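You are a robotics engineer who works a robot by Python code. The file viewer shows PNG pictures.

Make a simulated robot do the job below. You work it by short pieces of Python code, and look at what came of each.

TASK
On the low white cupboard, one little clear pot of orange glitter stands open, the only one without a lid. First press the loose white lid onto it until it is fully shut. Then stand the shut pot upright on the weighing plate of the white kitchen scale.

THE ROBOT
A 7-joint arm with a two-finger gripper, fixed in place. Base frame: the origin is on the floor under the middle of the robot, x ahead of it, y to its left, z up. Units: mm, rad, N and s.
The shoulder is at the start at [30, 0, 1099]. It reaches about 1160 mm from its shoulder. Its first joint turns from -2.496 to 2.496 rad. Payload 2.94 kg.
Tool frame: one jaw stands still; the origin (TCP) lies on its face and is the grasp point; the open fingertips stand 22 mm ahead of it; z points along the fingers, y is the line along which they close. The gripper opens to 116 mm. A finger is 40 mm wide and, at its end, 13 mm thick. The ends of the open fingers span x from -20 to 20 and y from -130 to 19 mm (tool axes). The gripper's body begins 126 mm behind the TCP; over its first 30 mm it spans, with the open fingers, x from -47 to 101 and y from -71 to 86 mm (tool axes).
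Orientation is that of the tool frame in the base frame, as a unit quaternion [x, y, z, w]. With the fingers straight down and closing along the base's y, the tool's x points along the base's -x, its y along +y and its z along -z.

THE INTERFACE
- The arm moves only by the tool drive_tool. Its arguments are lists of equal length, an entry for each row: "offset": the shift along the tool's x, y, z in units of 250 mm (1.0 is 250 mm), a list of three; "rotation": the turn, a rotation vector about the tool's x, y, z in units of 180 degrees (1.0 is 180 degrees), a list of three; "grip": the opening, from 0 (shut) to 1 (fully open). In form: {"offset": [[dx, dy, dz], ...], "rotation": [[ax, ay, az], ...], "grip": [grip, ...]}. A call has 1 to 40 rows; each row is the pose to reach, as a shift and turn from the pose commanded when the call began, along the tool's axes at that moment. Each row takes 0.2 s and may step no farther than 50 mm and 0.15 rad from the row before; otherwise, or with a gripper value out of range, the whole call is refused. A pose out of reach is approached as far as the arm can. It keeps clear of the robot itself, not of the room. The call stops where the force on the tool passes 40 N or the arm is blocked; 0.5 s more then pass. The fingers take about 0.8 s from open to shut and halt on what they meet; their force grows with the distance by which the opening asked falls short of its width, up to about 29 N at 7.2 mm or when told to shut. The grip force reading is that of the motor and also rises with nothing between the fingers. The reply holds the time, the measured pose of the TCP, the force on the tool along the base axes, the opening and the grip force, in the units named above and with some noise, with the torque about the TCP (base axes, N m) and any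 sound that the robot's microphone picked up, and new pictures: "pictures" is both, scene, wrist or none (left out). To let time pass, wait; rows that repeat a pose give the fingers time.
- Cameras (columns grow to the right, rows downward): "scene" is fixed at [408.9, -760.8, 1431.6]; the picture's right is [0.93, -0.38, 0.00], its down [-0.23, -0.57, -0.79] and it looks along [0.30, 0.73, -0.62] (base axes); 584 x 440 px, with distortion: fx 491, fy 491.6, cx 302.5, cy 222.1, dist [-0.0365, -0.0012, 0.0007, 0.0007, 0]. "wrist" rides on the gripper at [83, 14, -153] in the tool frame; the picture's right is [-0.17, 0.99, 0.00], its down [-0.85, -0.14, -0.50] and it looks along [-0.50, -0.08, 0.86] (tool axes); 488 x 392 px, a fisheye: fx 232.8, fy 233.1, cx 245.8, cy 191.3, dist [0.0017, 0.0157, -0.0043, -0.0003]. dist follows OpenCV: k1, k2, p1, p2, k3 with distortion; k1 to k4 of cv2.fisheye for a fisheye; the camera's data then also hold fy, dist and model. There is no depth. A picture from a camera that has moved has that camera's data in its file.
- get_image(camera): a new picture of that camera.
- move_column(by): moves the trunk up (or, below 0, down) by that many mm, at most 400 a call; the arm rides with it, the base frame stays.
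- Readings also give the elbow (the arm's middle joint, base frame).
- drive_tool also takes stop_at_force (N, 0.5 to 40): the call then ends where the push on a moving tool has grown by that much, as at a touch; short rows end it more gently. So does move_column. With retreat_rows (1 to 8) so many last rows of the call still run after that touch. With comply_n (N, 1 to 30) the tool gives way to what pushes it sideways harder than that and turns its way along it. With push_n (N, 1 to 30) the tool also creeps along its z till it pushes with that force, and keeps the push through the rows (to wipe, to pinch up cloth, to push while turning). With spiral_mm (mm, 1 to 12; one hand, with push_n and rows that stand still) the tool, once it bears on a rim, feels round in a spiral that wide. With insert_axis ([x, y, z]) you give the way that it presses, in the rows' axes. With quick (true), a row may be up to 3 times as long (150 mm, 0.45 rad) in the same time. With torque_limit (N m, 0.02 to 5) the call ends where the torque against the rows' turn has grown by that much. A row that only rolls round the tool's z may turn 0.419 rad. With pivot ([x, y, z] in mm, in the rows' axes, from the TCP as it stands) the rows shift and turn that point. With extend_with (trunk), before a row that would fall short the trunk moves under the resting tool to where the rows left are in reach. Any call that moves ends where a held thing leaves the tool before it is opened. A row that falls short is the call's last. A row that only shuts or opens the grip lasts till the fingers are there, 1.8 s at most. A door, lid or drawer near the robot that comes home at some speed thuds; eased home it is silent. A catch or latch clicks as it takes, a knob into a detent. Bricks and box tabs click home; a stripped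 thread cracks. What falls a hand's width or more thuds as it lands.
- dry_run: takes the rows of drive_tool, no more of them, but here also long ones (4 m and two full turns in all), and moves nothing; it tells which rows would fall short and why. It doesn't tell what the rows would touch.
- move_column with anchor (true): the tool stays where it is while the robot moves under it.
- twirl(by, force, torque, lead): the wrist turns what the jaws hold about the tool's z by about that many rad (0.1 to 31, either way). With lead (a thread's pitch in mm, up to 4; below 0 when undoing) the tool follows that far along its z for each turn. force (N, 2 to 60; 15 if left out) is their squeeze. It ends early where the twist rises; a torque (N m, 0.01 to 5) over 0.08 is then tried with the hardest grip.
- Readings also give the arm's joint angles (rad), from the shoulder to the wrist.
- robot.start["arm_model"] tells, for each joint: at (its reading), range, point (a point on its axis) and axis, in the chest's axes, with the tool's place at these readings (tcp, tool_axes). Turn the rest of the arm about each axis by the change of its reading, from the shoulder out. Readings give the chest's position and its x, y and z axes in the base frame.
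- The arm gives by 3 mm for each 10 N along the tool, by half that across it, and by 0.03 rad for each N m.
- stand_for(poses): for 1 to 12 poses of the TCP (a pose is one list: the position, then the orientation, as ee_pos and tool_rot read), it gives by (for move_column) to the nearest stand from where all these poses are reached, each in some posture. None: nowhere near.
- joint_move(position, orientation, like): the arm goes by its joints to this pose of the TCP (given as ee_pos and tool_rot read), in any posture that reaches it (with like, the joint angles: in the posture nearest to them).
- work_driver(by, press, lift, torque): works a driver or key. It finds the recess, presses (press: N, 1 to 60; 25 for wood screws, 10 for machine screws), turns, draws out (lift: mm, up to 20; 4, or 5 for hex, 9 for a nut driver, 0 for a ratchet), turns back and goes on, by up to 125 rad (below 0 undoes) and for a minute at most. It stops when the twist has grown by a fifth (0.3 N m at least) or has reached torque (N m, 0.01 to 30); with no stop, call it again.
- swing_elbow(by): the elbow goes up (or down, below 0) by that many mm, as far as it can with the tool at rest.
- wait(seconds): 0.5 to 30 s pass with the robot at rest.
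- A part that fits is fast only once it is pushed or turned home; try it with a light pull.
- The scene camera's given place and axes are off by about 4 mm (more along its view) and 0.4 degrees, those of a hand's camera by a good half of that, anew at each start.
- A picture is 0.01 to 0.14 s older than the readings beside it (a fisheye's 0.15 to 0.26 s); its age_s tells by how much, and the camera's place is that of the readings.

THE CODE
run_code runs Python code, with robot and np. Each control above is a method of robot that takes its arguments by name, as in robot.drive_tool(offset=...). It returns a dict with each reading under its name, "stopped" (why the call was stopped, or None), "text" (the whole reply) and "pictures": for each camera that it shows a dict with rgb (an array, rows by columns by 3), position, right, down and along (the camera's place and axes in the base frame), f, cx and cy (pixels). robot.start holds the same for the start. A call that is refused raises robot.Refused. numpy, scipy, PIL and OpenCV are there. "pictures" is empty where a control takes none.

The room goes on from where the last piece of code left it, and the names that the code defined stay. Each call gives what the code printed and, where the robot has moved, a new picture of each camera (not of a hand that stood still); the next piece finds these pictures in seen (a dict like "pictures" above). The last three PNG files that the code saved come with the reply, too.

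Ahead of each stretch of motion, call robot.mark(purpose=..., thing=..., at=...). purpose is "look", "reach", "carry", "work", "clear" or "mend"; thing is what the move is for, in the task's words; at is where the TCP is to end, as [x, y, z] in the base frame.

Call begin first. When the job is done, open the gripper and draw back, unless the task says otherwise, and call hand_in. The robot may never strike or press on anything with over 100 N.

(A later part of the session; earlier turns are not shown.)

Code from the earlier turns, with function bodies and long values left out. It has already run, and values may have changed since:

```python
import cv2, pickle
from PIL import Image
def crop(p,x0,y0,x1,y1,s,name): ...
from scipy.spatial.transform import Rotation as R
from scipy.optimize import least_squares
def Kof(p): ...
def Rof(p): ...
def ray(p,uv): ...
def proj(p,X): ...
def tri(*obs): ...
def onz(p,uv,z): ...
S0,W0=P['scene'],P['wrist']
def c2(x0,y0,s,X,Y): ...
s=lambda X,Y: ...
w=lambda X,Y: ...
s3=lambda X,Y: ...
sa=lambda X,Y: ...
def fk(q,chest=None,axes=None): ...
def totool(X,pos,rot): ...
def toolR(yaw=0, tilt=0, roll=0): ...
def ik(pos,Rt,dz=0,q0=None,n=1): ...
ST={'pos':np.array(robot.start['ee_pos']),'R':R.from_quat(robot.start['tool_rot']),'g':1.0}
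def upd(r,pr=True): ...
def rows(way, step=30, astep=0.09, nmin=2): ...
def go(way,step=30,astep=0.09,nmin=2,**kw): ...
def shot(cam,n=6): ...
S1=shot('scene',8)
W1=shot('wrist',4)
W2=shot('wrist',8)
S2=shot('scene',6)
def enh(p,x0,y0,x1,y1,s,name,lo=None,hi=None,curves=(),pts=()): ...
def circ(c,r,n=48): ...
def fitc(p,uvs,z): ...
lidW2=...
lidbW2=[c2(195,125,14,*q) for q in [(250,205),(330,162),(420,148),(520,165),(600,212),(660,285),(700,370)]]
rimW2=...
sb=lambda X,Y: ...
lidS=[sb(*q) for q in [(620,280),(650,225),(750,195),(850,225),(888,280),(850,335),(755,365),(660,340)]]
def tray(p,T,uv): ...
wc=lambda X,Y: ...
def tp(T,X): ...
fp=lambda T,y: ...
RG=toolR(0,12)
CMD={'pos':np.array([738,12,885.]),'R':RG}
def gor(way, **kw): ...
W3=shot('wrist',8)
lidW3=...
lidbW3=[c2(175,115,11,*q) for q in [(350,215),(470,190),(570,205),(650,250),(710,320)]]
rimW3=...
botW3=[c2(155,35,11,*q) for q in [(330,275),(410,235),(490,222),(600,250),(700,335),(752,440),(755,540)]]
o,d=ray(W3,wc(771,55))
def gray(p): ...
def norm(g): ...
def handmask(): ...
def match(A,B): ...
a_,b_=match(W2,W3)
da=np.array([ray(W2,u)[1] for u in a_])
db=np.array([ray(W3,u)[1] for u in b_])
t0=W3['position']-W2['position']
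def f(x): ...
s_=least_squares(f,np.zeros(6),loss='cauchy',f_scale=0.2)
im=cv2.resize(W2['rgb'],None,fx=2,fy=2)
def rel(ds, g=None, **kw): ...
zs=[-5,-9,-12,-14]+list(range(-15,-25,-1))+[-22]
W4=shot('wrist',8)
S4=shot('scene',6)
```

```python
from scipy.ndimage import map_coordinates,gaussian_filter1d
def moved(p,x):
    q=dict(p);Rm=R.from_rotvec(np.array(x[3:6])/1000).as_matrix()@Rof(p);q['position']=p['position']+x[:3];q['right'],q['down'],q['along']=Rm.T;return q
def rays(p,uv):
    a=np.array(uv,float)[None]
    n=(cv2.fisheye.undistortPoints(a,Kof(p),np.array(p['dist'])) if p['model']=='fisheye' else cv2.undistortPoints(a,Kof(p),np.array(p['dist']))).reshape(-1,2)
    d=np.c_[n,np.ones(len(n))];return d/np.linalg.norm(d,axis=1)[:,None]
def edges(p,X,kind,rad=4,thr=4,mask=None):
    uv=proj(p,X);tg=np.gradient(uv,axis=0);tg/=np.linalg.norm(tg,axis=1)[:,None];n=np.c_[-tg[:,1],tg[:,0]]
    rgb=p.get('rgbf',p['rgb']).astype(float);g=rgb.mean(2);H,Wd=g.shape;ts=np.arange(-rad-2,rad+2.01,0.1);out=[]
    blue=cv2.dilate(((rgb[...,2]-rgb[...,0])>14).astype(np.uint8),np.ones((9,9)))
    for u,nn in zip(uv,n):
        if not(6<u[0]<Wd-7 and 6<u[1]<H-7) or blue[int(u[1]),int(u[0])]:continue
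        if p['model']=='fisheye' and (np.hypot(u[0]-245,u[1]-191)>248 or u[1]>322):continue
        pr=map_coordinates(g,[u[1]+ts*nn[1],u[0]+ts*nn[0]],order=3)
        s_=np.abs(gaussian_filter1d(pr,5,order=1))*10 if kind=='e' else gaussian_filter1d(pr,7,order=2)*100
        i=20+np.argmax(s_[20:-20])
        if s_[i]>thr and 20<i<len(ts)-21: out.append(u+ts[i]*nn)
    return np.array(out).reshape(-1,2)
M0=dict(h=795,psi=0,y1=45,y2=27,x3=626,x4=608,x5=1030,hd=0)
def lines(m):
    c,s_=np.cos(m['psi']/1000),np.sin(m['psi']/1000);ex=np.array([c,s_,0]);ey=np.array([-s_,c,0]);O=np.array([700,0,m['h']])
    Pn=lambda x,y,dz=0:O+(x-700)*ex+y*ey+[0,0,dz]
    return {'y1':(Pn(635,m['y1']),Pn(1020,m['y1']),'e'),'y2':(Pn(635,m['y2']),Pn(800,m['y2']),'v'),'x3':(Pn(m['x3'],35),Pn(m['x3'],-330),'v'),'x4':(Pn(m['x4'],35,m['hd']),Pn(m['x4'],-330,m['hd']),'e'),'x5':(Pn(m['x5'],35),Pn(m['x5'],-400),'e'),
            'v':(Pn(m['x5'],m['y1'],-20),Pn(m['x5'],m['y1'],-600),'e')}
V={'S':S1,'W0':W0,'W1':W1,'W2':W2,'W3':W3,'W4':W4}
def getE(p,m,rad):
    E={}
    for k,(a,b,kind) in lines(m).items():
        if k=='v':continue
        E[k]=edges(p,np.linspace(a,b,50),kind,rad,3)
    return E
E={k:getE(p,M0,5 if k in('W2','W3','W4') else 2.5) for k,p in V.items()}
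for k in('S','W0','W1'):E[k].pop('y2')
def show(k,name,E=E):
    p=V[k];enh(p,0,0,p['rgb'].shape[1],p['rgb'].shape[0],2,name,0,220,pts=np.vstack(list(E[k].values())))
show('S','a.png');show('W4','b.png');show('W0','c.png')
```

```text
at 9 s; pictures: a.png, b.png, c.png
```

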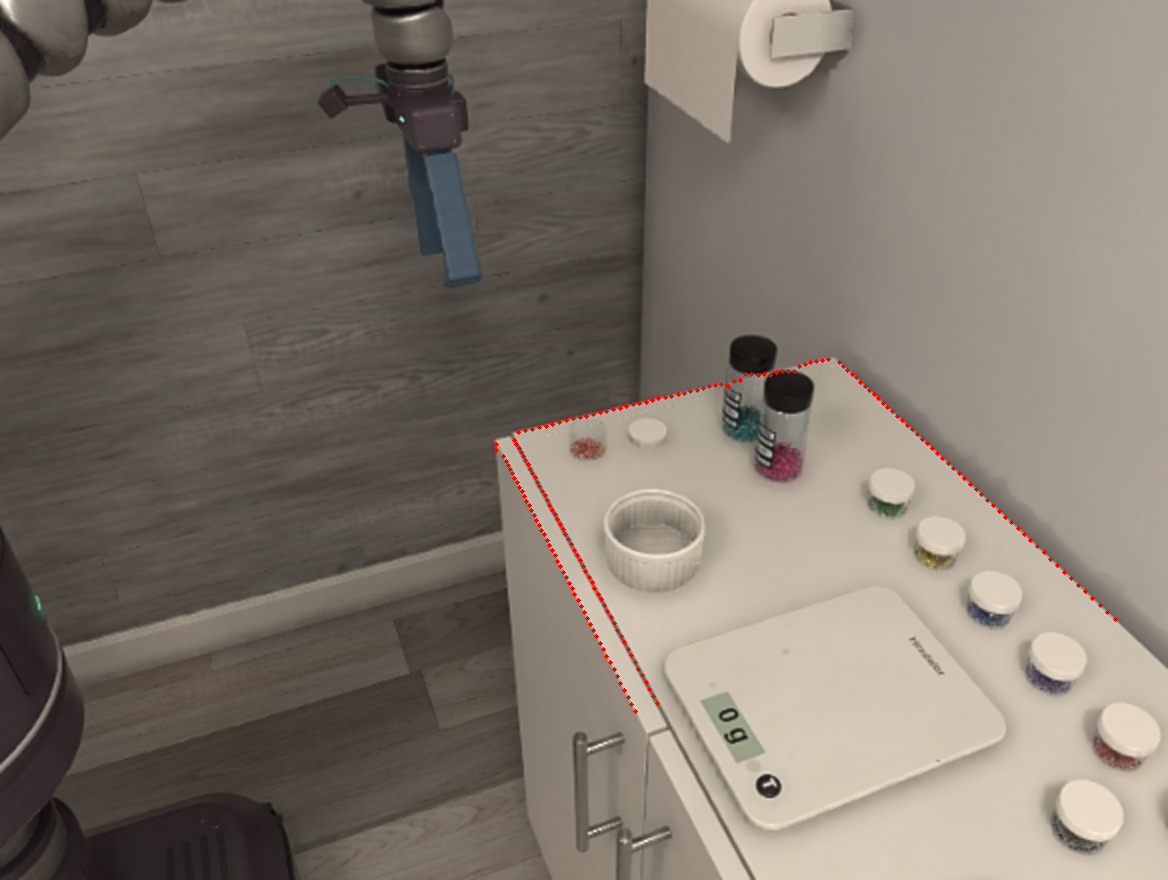

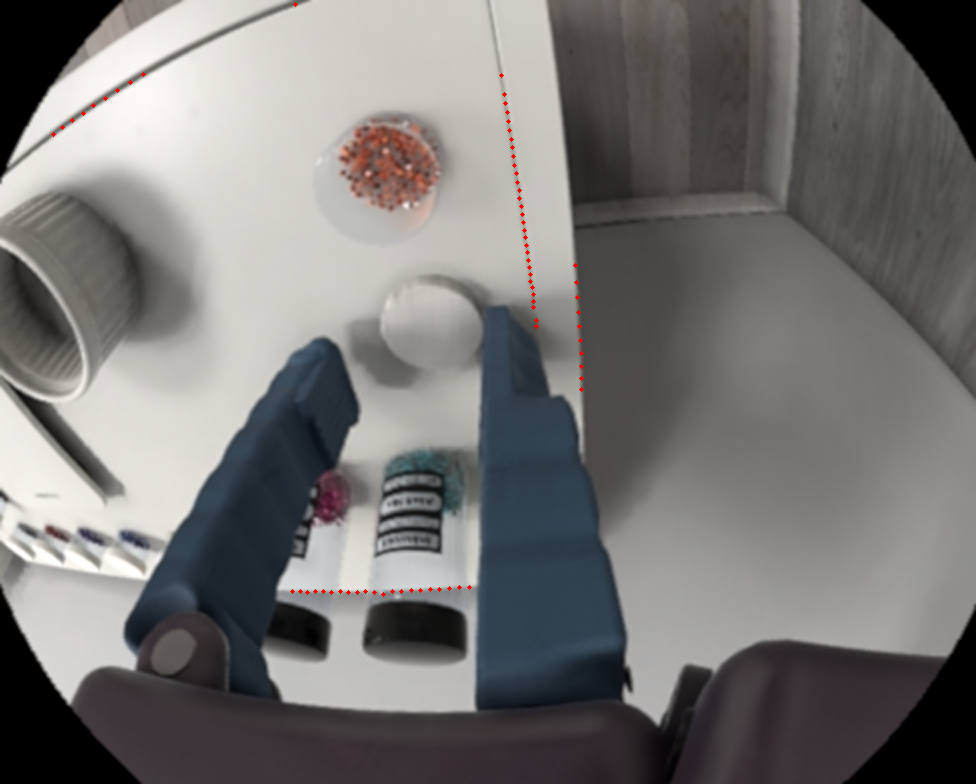

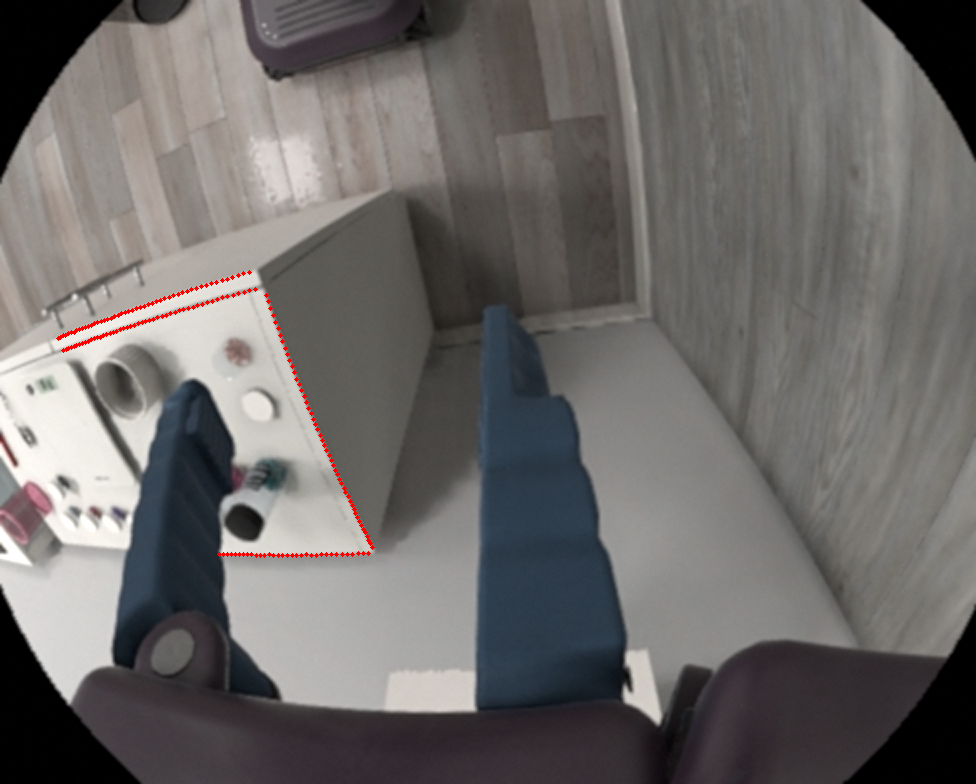

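```python
E={k:getE(p,M0,9 if k in('W2','W3','W4') else 2.5) for k,p in V.items()}
for k in('S','W0','W1'):E[k].pop('y2')
for k in V:
    print(k,end=' ')
    for l,uv in E[k].items():
        if len(uv)>4:
            X=np.array([onz(V[k],u,795) for u in uv]);i=1 if l[0]=='y' else 0
            s_=least_squares(lambda c:c[0]+c[1]*(X[:,1-i]-(700 if i else 0))-X[:,i],[np.median(X[:,i]),0],loss='cauchy',f_scale=0.7)
            print(l,'%.1f %.1f'%(s_.x[0],s_.x[1]*1000),len(uv),end=' | ')
    print()
show('W2','a.png',E);show('W4','b.png',E)
enh(W4,165,120,295,215,8,'c.png',20,200)
```

```text
S y1 47.0 -6.4 50 | x3 627.8 0.2 50 | x4 608.8 0.3 49 | x5 1028.8 -2.5 50 | 
W0 y1 45.5 -3.4 50 | x3 625.6 1.9 50 | x4 606.6 2.3 50 | x5 1034.0 4.2 33 | 
W1 y1 42.6 -5.0 46 | x3 626.7 1.5 40 | x4 607.5 2.3 38 | x5 1039.7 5.6 24 | 
W2 y1 50.0 -1.7 26 | y2 31.0 -3.0 46 | x3 626.1 2.6 44 | x4 607.1 2.3 32 | x5 999.6 15.1 22 | 
W3 y1 48.4 -0.4 23 | y2 29.9 -2.6 40 | x3 625.9 0.5 17 | x4 606.5 -12.0 5 | x5 1033.4 -4.4 21 | 
W4 y1 49.3 -3.6 22 | y2 30.2 -5.8 38 | x3 621.9 2.6 18 | x5 1045.9 9.5 19 |
at 9 s; pictures: a.png, b.png, c.png
```

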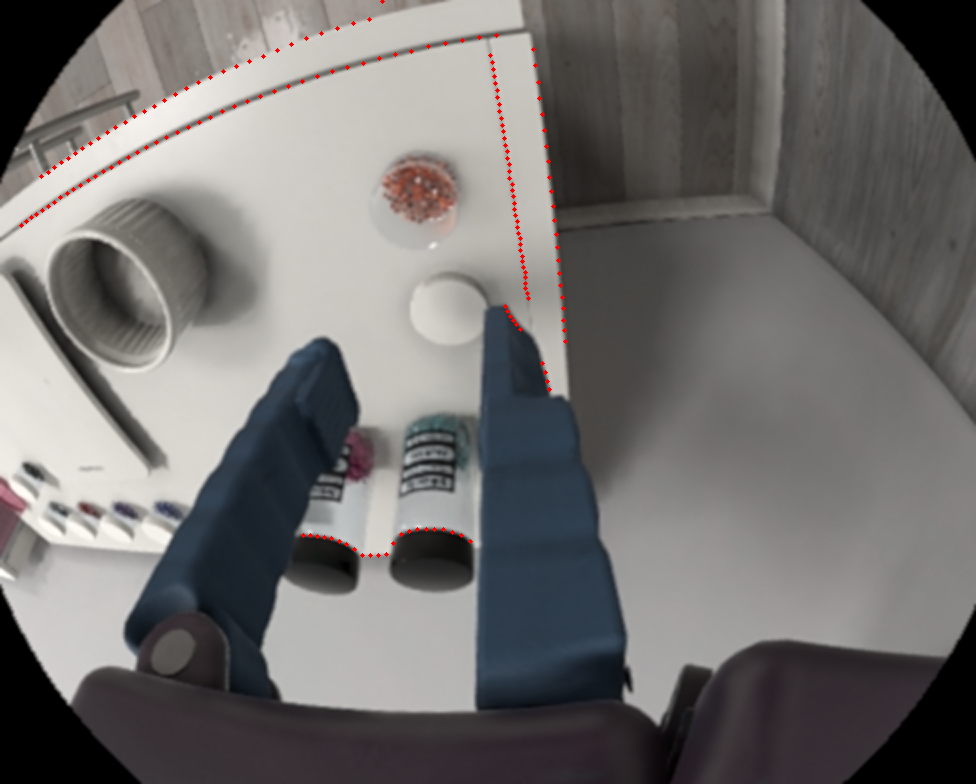

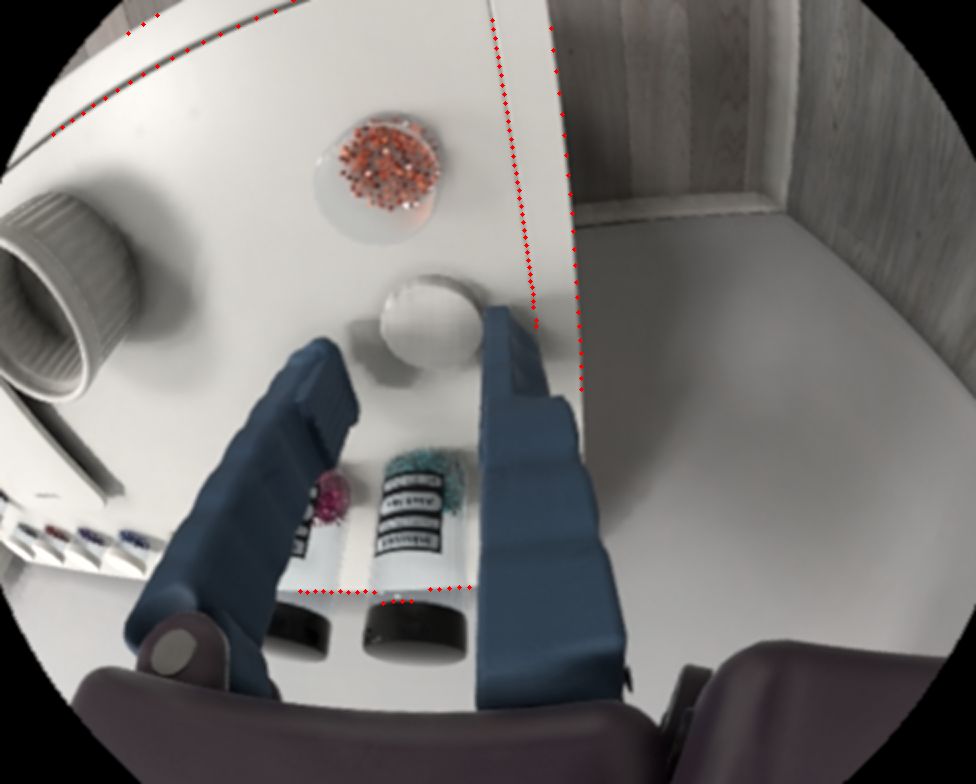

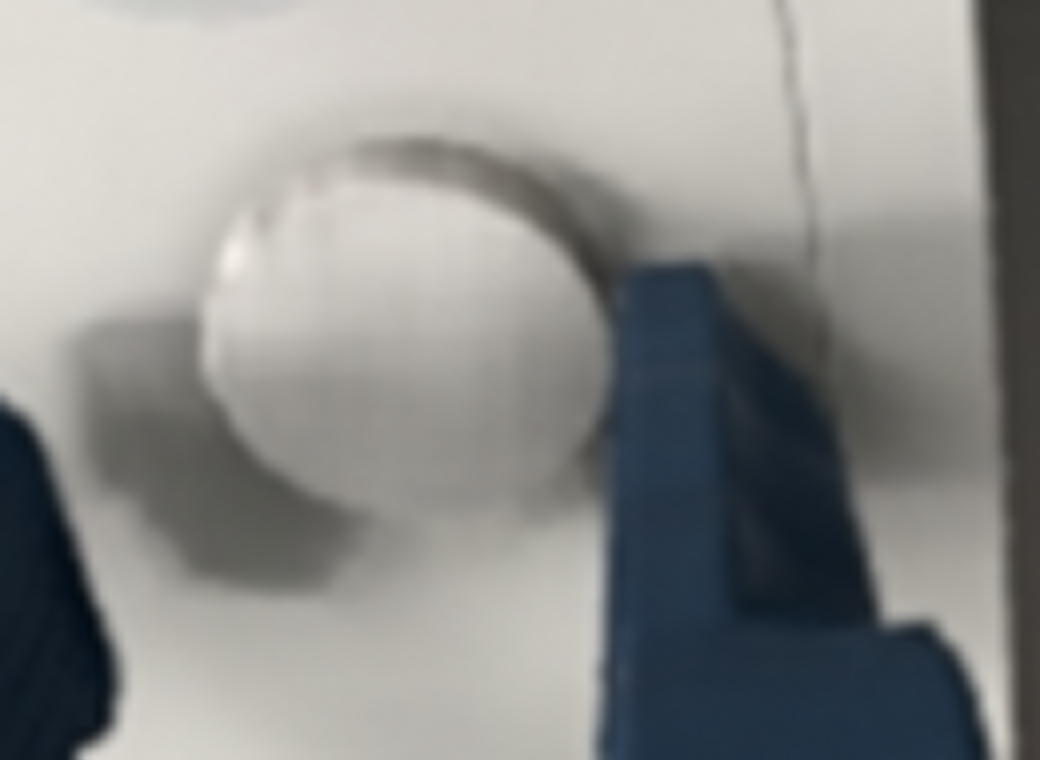

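```python
lidW4=[c2(165,120,8,*q) for q in [(198,340),(215,405),(265,465),(340,508),(520,505),(580,455),(612,360),(590,280),(540,222),(470,187),(390,176),(310,195),(245,235)]]
rimW4=[c2(130,50,6,*q) for q in [(160,255),(178,330),(240,400),(310,430),(370,437),(450,412),(510,350),(543,225),(510,140),(440,85),(365,68),(280,82),(210,130),(170,190)]]
botW4=[c2(130,50,6,*q) for q in [(300,58),(385,32),(460,50),(520,100),(550,165)]]
E['W2']['x5']=np.array([u for u in E['W2']['x5'] if 180<u[0]<194 and u[1]>276]);E['W2']['y2']=E['W2']['y2'][E['W2']['y2'][:,1]<150]
C={'S':{'lid':lidS},'W2':{'lid':lidW2,'rim':rimW2},'W3':{'lid':lidW3,'rim':rimW3,'bot':botW3},'W4':{'lid':lidW4,'rim':rimW4,'bot':botW4},'W0':{},'W1':{}}
M0.update(h=801,y1=49,y2=30,lx=757,ly=-11,lz=810,lr=20.5,px=689,py=-11,pz=830,pr=19.3,br=18.7,hd=-1)
names=list(M0);views=list(V)
def viewres(p,m,Ek,Ck):
    out=[];L=lines(m);Rm=Rof(p)
    for l,uv in Ek.items():
        if len(uv)==0:continue
        a,b,_=L[l];n=np.cross(a-p['position'],b-p['position']);n/=np.linalg.norm(n)
        out.append(rays(p,uv)@Rm.T@n*p['f']/0.3*min(1,np.sqrt(8/len(uv))))
    for l,uv in Ck.items():
        c,rr={'lid':([m['lx'],m['ly'],m['lz']],m['lr']),'rim':([m['px'],m['py'],m['pz']],m['pr']),'bot':([m['px'],m['py'],m['h']+1],m['br'])}[l]
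        d=rays(p,uv)@Rm.T;t=(c[2]-p['position'][2])/d[:,2];X=p['position']+d*t[:,None]
        out.append((np.linalg.norm(X-c,axis=1)-rr)/t*p['f']/0.6)
    return np.concatenate(out)
def BA():
    views=list(V)
    def f(x):
        m=dict(zip(names,x[:len(names)]));D=x[len(names):].reshape(-1,6);out=[D[-1]/[1.5,1.5,1.5,3,3,3],[(m['hd']+1)/1.5]]
        for i,k in enumerate(views):
            out.append(viewres(moved(V[k],D[i]),m,E[k],C[k]))
            out.append(D[i]/[4,4,4,6,6,6] if k=='S' else (D[i]-D[-1])/[1,1,1,3,3,3])
        return np.concatenate(out)
    s_=least_squares(f,np.r_[[M0[n] for n in names],np.zeros(6*len(views)+6)],loss='soft_l1',f_scale=1.5,max_nfev=60)
    m=dict(zip(names,s_.x[:len(names)]));D=s_.x[len(names):].reshape(-1,6);sd=np.sqrt(np.diag(np.linalg.inv(s_.jac.T@s_.jac)))
    print({k:'%.1f±%.1f'%(v,e) for (k,v),e in zip(m.items(),sd)})
    for i,k in enumerate(views):print(k,D[i],V[k]['position']+D[i,:3],np.median(np.abs(viewres(moved(V[k],D[i]),m,E[k],C[k]))))
    print(D[-1]);return m,{k:D[i] for i,k in enumerate(views)},D[-1]
M,D,Dc=BA()
W4c=moved(W4,D['W4']);o,d=ray(W4c,wc(771,55));print([o+d*t for t in (180,185,190)])
Sc=moved(S4,D['S'])
print('fixed tip',tri((W4c,wc(771,55)),(Sc,c2(270,170,11,510,442))))
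print('fixed tip3',tri((moved(W3,D['W3']),wc(771,55)),(Sc,c2(270,170,11,512,413))))
print('mov tip',tri((W4c,wc(440,117)),(Sc,c2(270,170,11,660,626))))
```

```text
{'h': '800.7±1.9', 'psi': '-0.2±2.6', 'y1': '48.3±1.6', 'y2': '30.0±1.6', 'x3': '624.7±1.7', 'x4': '606.1±1.7', 'x5': '1026.2±2.4', 'hd': '-1.4±0.5', 'lx': '756.1±1.8', 'ly': '-12.1±1.6', 'lz': '810.8±1.9', 'lr': '20.8±0.1', 'px': '689.3±1.8', 'py': '-12.3±1.6', 'pz': '828.2±2.5', 'pr': '19.7±0.2', 'br': '19.0±0.5'}
S [-3.96  0.31 -0.11  4.01 -4.12  1.52] [ 404.94 -760.49 1431.49] 0.06849547501883536
W0 [ 1.04 -0.25 -0.02 -1.82  3.31  1.81] [ 535.84  303.25 1224.08] 0.07855269397278158
W1 [ 0.32  0.08  0.48 -2.74  5.72  2.37] [ 534.42  302.48 1074.48] 0.11737480088431809
W2 [-0.21 -0.61 -0.9  -2.07  6.37  3.06] [ 625.89   25.49 1015.7 ] 0.23883642962013846
W3 [-0.38  0.26  4.32 -0.94  6.34  1.27] [651.82  24.36 975.22] 0.27247502804275164
W4 [ 2.48  0.25 -1.42 -1.97  6.28  3.57] [653.08  24.25 963.18] 0.246425877579595
[ 0.47 -0.04  0.02 -1.6   4.92  2.03]
[array([749.1 ,  11.04, 811.51]), array([751.77,  10.67, 807.3 ]), array([754.43,  10.3 , 803.08])]
fixed tip (array([749.84,  10.86, 809.54]), [np.float64(0.42637425741457136), np.float64(0.42637425741456564)])
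fixed tip3 (array([750.35,  10.72, 816.73]), [np.float64(0.7787966296497059), np.float64(0.778796629649751)])
mov tip (array([749.43, -57.92, 813.87]), [np.float64(0.5606971729248564), np.float64(0.5606971729249993)])
at 9 s; pictures: none, as the robot has not moved
```

```python
ds=[[-2,1.5,0],[-3.5,2.5,-1]]+[[-3.5,2.5,-z] for z in np.arange(2,11.1,1)]+[[-3.5,2.5,-9.7]]
r=rel(ds,stop_at_force=3,retreat_rows=1)
W5=shot('wrist',8);S5=shot('scene',6);T5=(ST['pos'].copy(),ST['R'])
print(W5['position'])
enh(W5,130,50,290,230,6,'a.png',20,200)
enh(S5,270,170,360,245,11,'c.png',30,190)
```

```text
time: 12.1
ee_pos: [761.2, 12.4, 827.4]
tool_rot: [-0.001, 0.994, 0.0, 0.106]
wrist_force: [0.5, 0.7, -0.4]
wrist_torque: [0.05, 0.01, -0.02]
grip_width: 57.5
grasp_force: 0.1
joint angles: [0.237, 0.394, -0.188, 0.171, 0.131, 0.347, 0.073]
elbow: [491.3, -1.1, 1226.3]
joints allow a turn about the tool's z of: [2.967, -3.142]
a touch in row 12; it went on from row 13
trunk travel left (down, up): [-129.0, 361.0]
chest position: [3.5, -0.8, 1034.1]
chest axes: [[1.0, 0.0, -0.0024], [0.0, 1.0, 0.0001], [0.0024, -0.0001, 1.0]]
[650.2  26.3 957.9]
at 12 s; pictures: scene, wrist, a.png, c.png
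```

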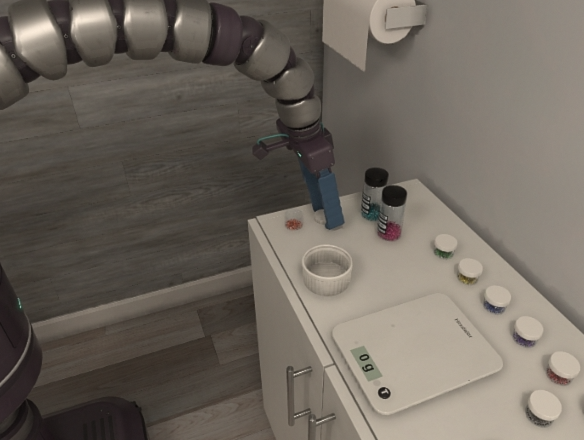

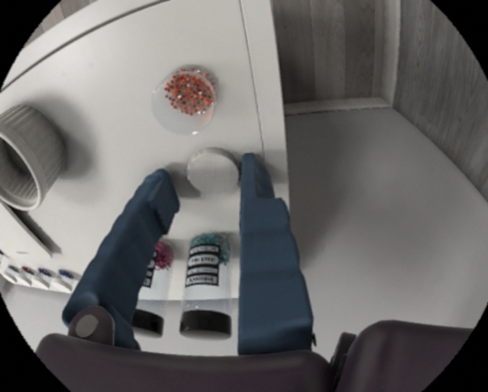

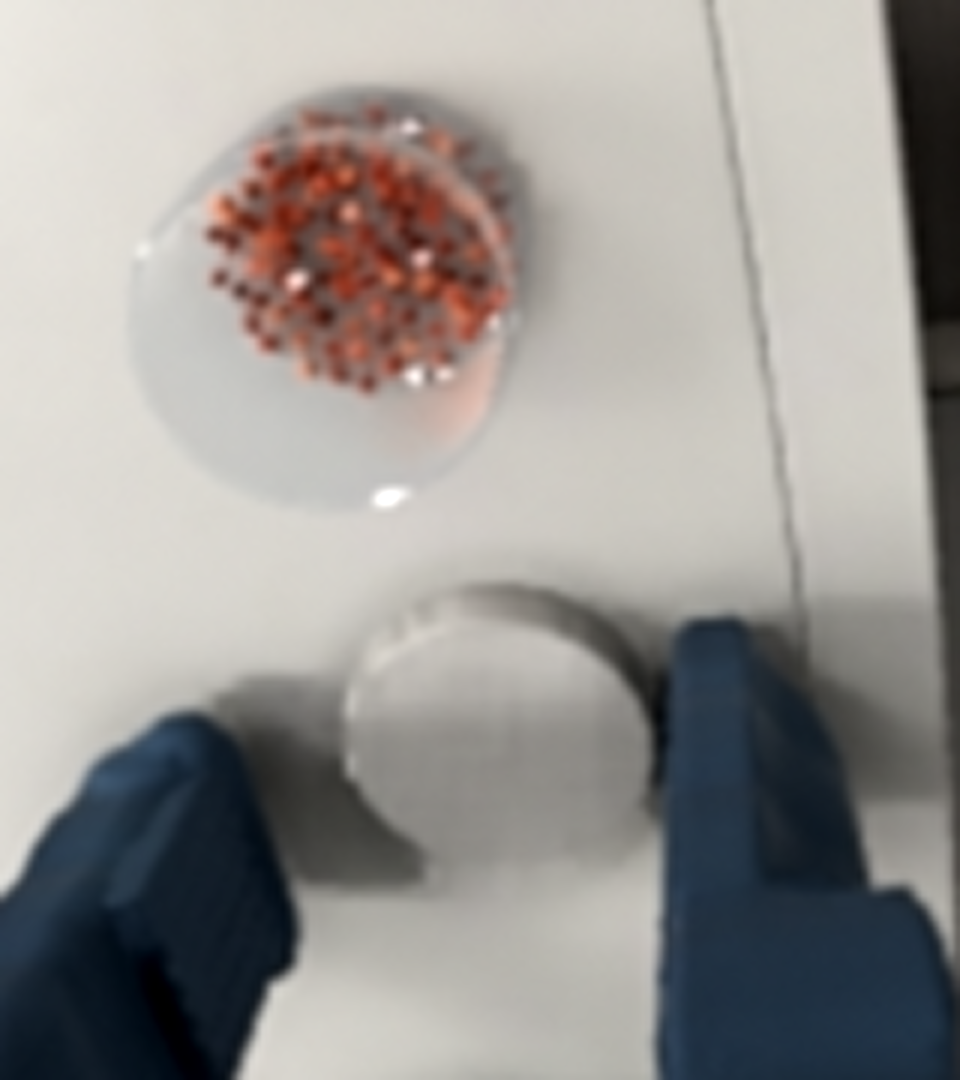

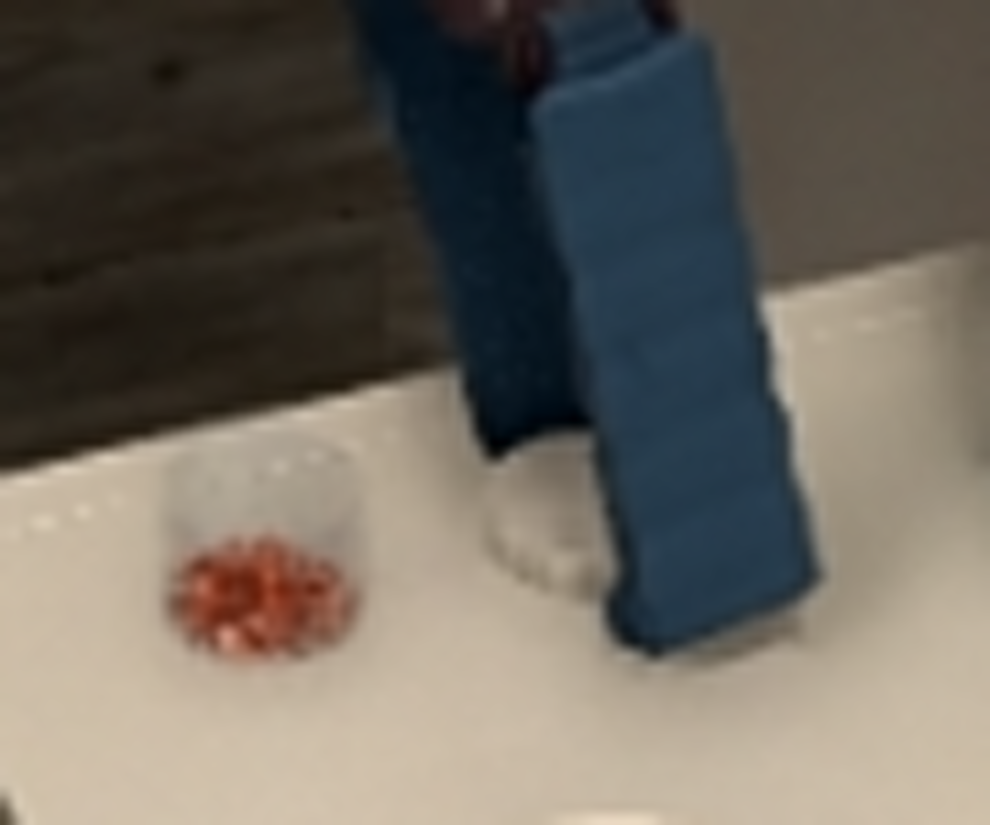

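```python
r=rel([[0,-1.5,0],[0,-3,0],[0,-3,0],[0,-3,0]],g=np.array([51,45,39,31])/116)
W6=shot('wrist',8);S6=shot('scene',6);T6=(ST['pos'].copy(),ST['R'])
print(W6['position'])
enh(W6,130,50,290,230,6,'a.png',20,200)
enh(S6,270,170,360,245,11,'c.png',30,190)
```

```text
time: 13.2
ee_pos: [760.5, 9.6, 827.5]
tool_rot: [-0.002, 0.995, -0.001, 0.104]
wrist_force: [-0.4, -0.3, 2.7]
mean force: [0.24, 0.02, 2.0]
wrist_torque: [-0.09, 0.04, 0.01]
grip_width: 30.9
grasp_force: 0.0
joint angles: [0.239, 0.394, -0.188, 0.169, 0.127, 0.349, 0.072]
elbow: [491.4, -3.1, 1225.3]
joints allow a turn about the tool's z of: [2.967, -3.142]
trunk travel left (down, up): [-129.0, 361.0]
chest position: [3.3, -0.8, 1034.2]
chest axes: [[1.0, 0.0, -0.0022], [0.0, 1.0, 0.0001], [0.0022, -0.0001, 1.0]]
[648.6  23.6 960. ]
at 13 s; pictures: scene, wrist, a.png, c.png
```

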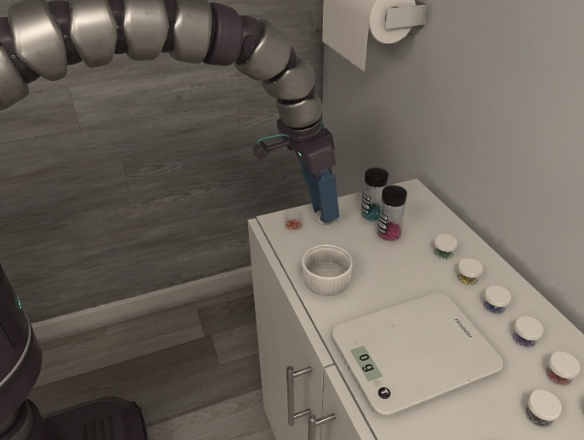

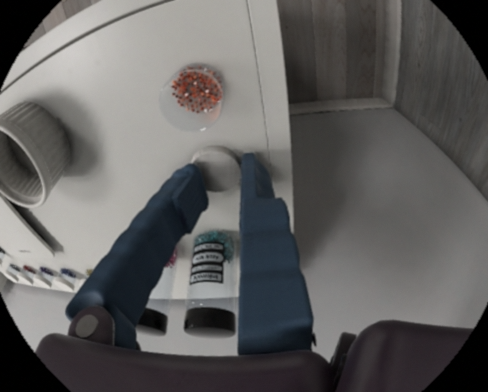

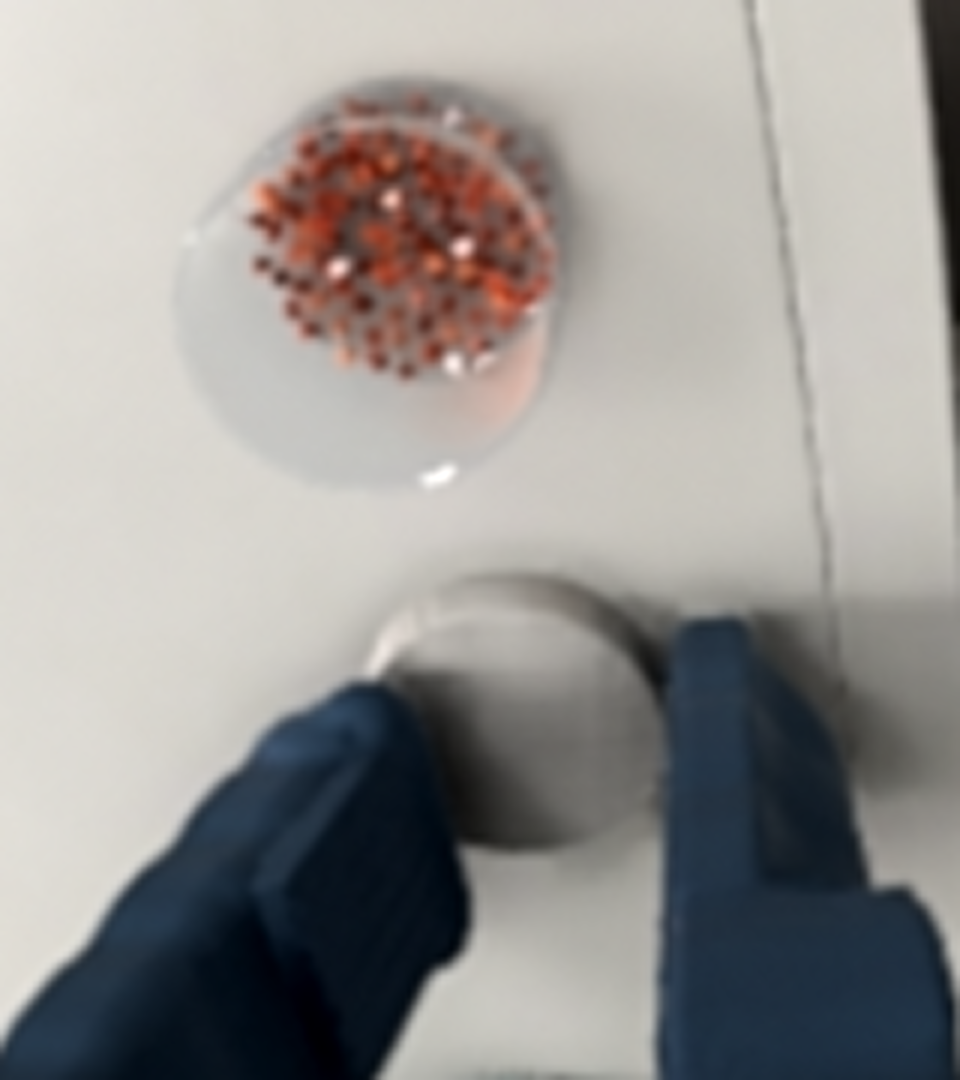

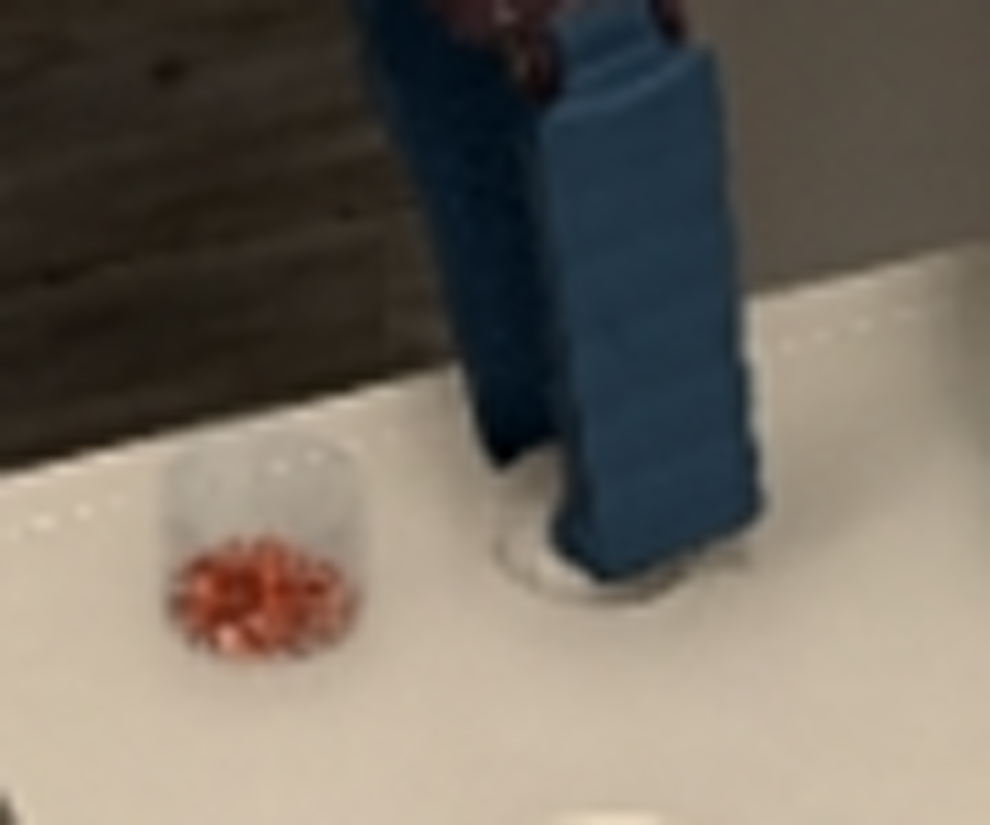

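```python
enh(W6,150,140,300,260,7,'a.png',10,100)
enh(W2,125,150,205,245,11,'b.png',10,100)
enh(W1,65,175,135,260,12,'c.png',10,100)
```

```text
at 13 s; pictures: a.png, b.png, c.png
```

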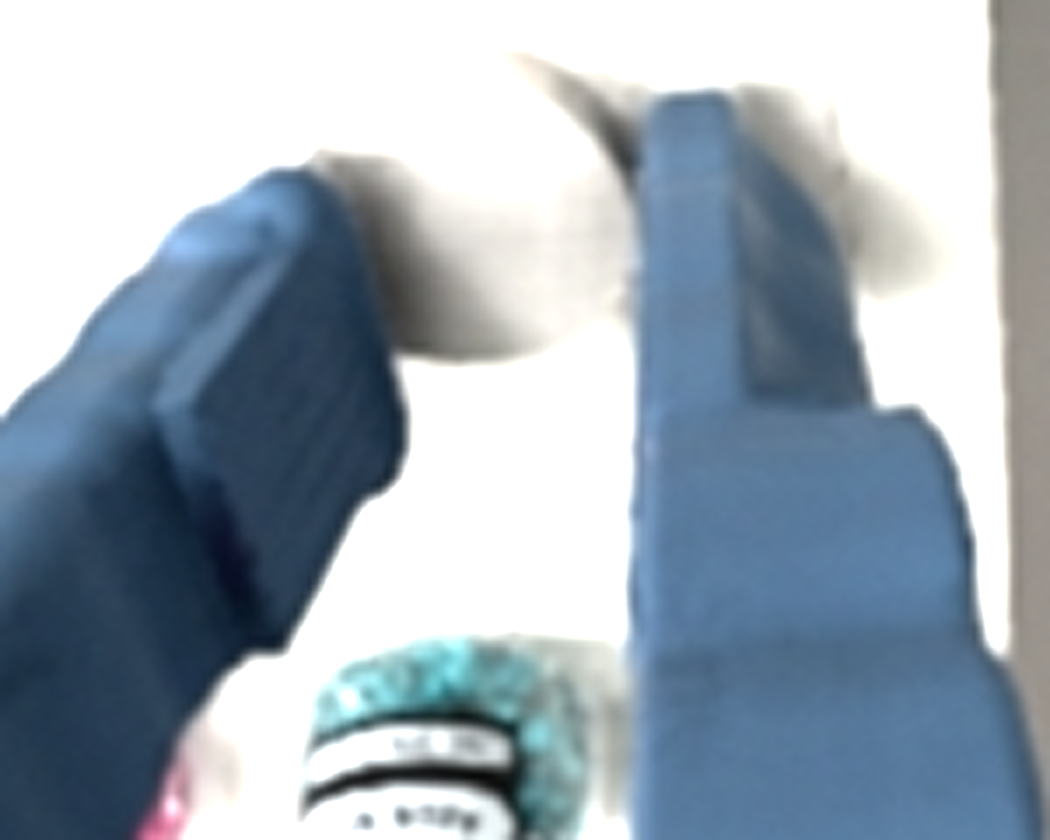

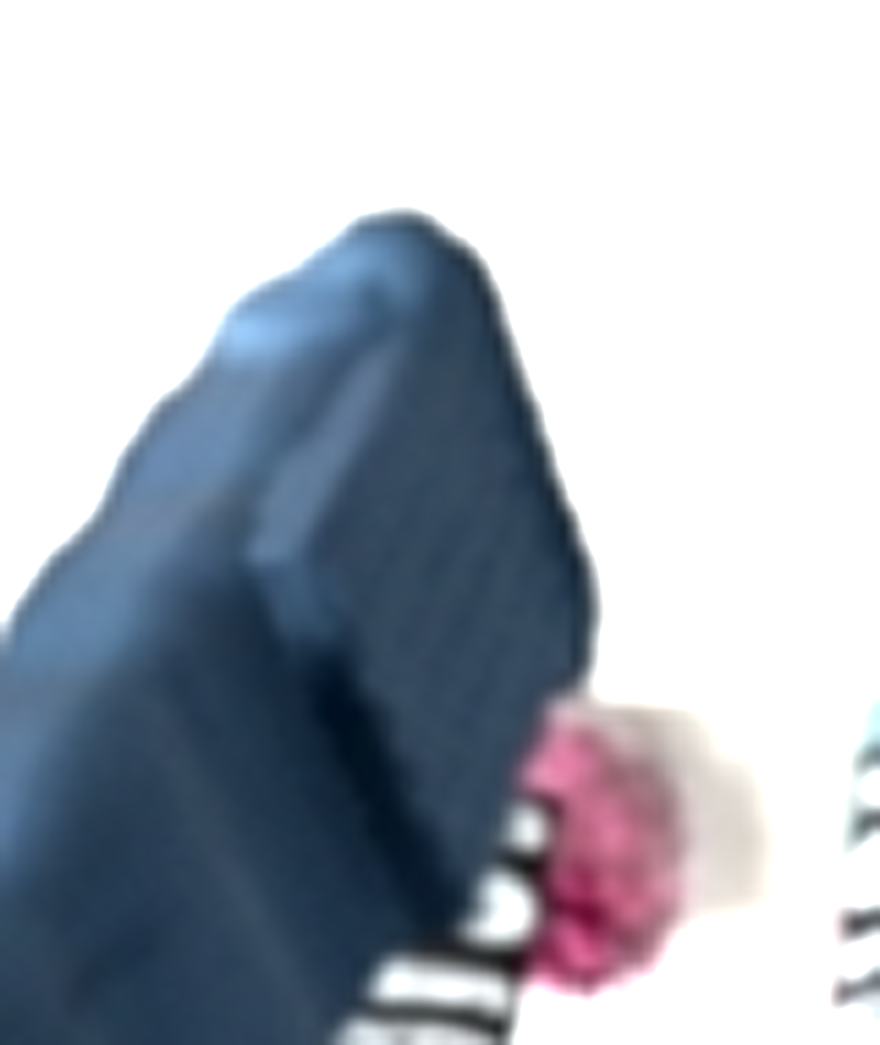

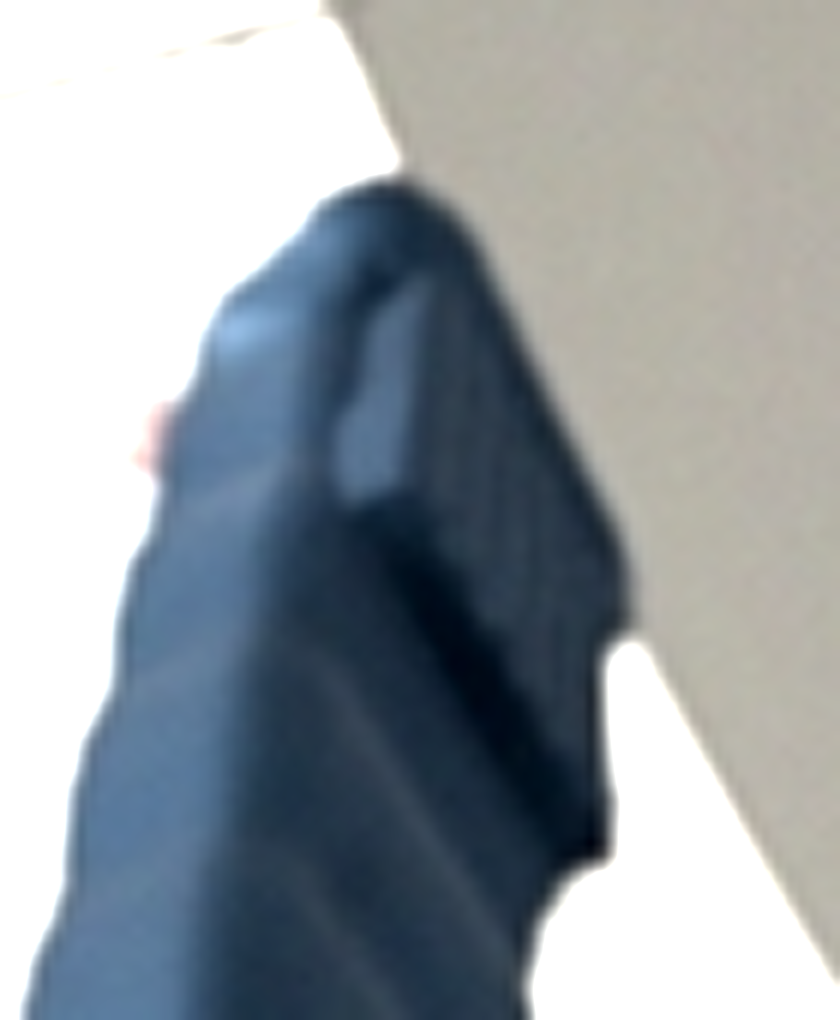

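```python
Rtc=R.from_rotvec([-0.3871,-0.4577,1.6899]);otc=np.array([83,14,-152.])
def tr(uv,x):
    d=Rtc.apply(rays(W2,[uv])[0]);return otc+d*(x-otc[0])/d[0]
def sym(a,b):
    s_=least_squares(lambda w_:(tr(a,w_[0])-tr(b,-w_[0]))[1:],[18]);w_=s_.x[0];return tr(a,w_),tr(b,-w_)
a6=lambda X,Y:c2(150,140,7,X,Y);a2=lambda X,Y:c2(125,150,11,X,Y);a1=lambda X,Y:c2(65,175,12,X,Y)
print('31 pad base',sym(a6(192,412),a6(288,648)))
print('57 pad base',sym(a2(300,560),a2(470,925)))
print('116 pad base',sym(a1(412,500),a1(612,855)))
print('31 pad front',tr(a6(290,255),16.5),tr(a6(365,500),-16.5))
print('57 pad front',tr(a2(405,345),16.5),tr(a2(548,712),-16.5))
print('116 pad front',tr(a1(432,285),16.5),tr(a1(606,655),-16.5))
print('31 nose',sym(a6(335,185),a6(408,420)),tr(a6(295,168),18),tr(a6(398,478),-20))
print('57 nose',sym(a2(485,255),a2(598,600)),tr(a2(400,208),18),tr(a2(588,690),-20))
print('116 nose',sym(a1(465,222),a1(632,575)),tr(a1(390,175),18))
print('fixed',[tr(a6(650,95),x) for x in (20,19,18)],tr(a6(635,400),19),tr(a6(628,600),19),tr(a6(632,800),19))
# clean edges; add new views
def cleanE(k,p,m,rad):
    e=getE(p,m,rad);e['y2']=e['y2'][e['y2'][:,1]<148];return e
V['W5']=W5;V['W6']=W6
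for k in('W2','W3','W4','W5','W6'):
    E[k]=cleanE(k,moved(V[k],Dc),M,4 if k in('W2','W3') else 5)
lidW5=[c2(130,50,6,*q) for q in [(340,735),(352,785),(390,830),(440,858),(600,845),(640,805),(653,750),(630,680),(575,635),(500,615),(430,625),(370,665)]]
rimW5=[c2(130,50,6,*q) for q in [(127,325),(145,400),(200,465),(270,503),(335,515),(450,468),(495,405),(518,310),(485,210),(420,150),(330,126),(240,150),(170,205)]]
botW5=[c2(130,50,6,*q) for q in [(280,110),(365,85),(440,103),(500,155),(530,225)]]
rimW6=[c2(130,50,6,*q) for q in [(171,305),(190,380),(245,448),(315,485),(380,495),(495,448),(540,385),(563,280),(530,195),(465,135),(380,112),(290,132),(215,192)]]
botW6=[c2(130,50,6,*q) for q in [(320,98),(405,73),(480,92),(540,145),(570,212)]]
lidW6=[c2(130,50,6,*q) for q in [(460,840),(520,852),(590,838),(640,800),(660,705),(620,645),(560,612),(500,605),(440,620),(390,655)]]
C['W5']={'lid':lidW5,'rim':rimW5,'bot':botW5};C['W6']={'rim':rimW6,'bot':botW6}
M,D,Dc=BA()
print('lid now',fitc(moved(W6,D['W6']),lidW6,M['lz']))
def toolpose(k):
    p=moved(V[k],D[k]);Rt=R.from_matrix(Rof(p))*Rtc.inv();return p['position']-Rt.apply(otc),(Rt*RG.inv()).as_rotvec()*1000
for k in V:
    if k!='S':print(k,toolpose(k))
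```

```text
31 pad base (array([ 14.32, -42.23, -29.18]), array([-14.32, -41.62, -28.9 ]))
57 pad base (array([ 14.75, -61.29, -27.72]), array([-14.75, -60.72, -27.38]))
116 pad base (array([  14.07, -103.34,  -37.71]), array([ -14.07, -103.47,  -37.85]))
31 pad front [ 16.5  -37.59  -3.05] [-16.5  -38.63  -0.44]
57 pad front [ 16.5  -61.89  -2.77] [-16.5  -62.88  -0.15]
116 pad front [  16.5  -115.39  -14.51] [ -16.5  -119.02  -12.4 ]
31 nose (array([ 16.07, -36.27,  15.14]), array([-16.07, -35.6 ,  15.34])) [ 18.   -41.15  17.65] [-20.   -36.93   8.74]
57 nose (array([ 15.34, -61.27,  13.51]), array([-15.34, -61.79,  13.27])) [ 18.   -69.66  19.55] [-20.   -62.76   7.61]
116 nose (array([  15.51, -120.11,   -3.33]), array([ -15.51, -120.58,   -3.75])) [  18.   -129.86    1.93]
fixed [array([20.  ,  0.75, 16.61]), array([19.  ,  0.54, 19.28]), array([18.  ,  0.33, 21.96])] [ 19.     0.28 -45.69] [ 19.     0.34 -70.16] [ 19.     0.98 -88.17]
{'h': '801.0±1.7', 'psi': '0.1±2.5', 'y1': '48.5±1.6', 'y2': '30.2±1.5', 'x3': '625.0±1.6', 'x4': '606.4±1.6', 'x5': '1026.4±2.2', 'hd': '-1.1±0.4', 'lx': '756.6±1.7', 'ly': '-12.0±1.6', 'lz': '811.3±1.8', 'lr': '20.9±0.1', 'px': '689.6±1.6', 'py': '-12.2±1.6', 'pz': '829.1±2.0', 'pr': '19.8±0.2', 'br': '18.9±0.4'}
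S [-3.36  0.34  0.04  4.2  -3.97  1.77] [ 405.54 -760.46 1431.64] 0.06811456057359651
W0 [ 1.07 -0.32  0.03 -1.59  2.94  2.21] [ 535.87  303.18 1224.13] 0.07974950325707963
W1 [ 0.42  0.01  0.57 -2.49  5.38  2.84] [ 534.52  302.41 1074.57] 0.12311009310800625
W2 [ 0.14 -0.72 -0.22 -0.98  6.35  2.46] [ 626.24   25.38 1016.38] 0.18864335351734374
W3 [-0.02  0.16  5.09  0.15  6.64  1.59] [652.18  24.26 975.99] 0.2509934023352159
W4 [ 2.73  0.06 -0.6  -0.45  6.28  4.41] [653.33  24.06 964.  ] 0.19796260244000963
W5 [-1.16  0.72 -1.15 -0.53  5.66  2.02] [649.04  27.02 956.75] 0.1762042484082038
W6 [ 0.53 -0.25 -0.35 -1.51  5.45  2.69] [649.13  23.35 959.65] 0.15367035034655013
[ 0.42 -0.05 -0.01 -0.92  5.05  2.28]
lid now (array([756.15, -14.16,  20.37]), np.float64(0.26735905775760926))
W0 (array([ 617.92,  288.98, 1071.63]), array([ -1.72, 215.77,   0.43]))
W1 (array([616.33, 287.91, 921.98]), array([ -4.32, 217.39,   1.16]))
W2 (array([738.65,  11.6 , 884.61]), array([-1.11,  3.21,  3.22]))
W3 (array([763.98,  10.72, 843.68]), array([0.71, 7.84, 3.26]))
W4 (array([765.7 ,  10.53, 832.17]), array([0.25, 3.56, 3.89]))
W5 (array([761.44,  13.43, 824.95]), array([0.33, 3.32, 3.26]))
W6 (array([761.09,   9.33, 827.52]), array([-3.41,  6.67,  3.86]))
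at 13 s; pictures: none, as the robot has not moved
```

```python
enh(S1,197,70,247,150,12,'a.png',25,95)
enh(S2,288,145,338,215,13,'b.png',25,95)
RG2=R.from_euler('x',9,degrees=True)*toolR(0,6)
print(RG2.as_matrix())
print(RG2.apply([[20,0,21],[20,8,21],[0,19,10],[20,-50,14],[20,-50,17],[20,-62,14],[4,-2.8,12]]))
ST['pos']=np.array([760.5,9.6,827.5]);ST['R']=RG
print(robot.dry_run(**rows([([759,9,830],RG2,0.45),([759,9,824],RG2,0.45)]))['text'])
print(ik(np.array([759,9,824.]),RG2,-148,ST['r']['joint angles']))
```

```text
[[-0.99  0.    0.1 ]
 [ 0.02  0.99  0.16]
 [-0.1   0.16 -0.98]]
[[-17.7    3.59 -22.69]
 [-17.7   11.5  -21.44]
 [  1.05  20.32  -6.85]
 [-18.43 -46.88 -23.64]
 [-18.11 -46.41 -26.59]
 [-18.43 -58.73 -25.52]
 [ -2.72  -0.83 -12.64]]
every row is in reach
(np.float64(4.908850826039238e-05), array([ 0.25,  0.49, -0.11, -0.  ,  0.18,  0.53, -0.01]))
at 13 s; pictures: scene, wrist, a.png, b.png
```

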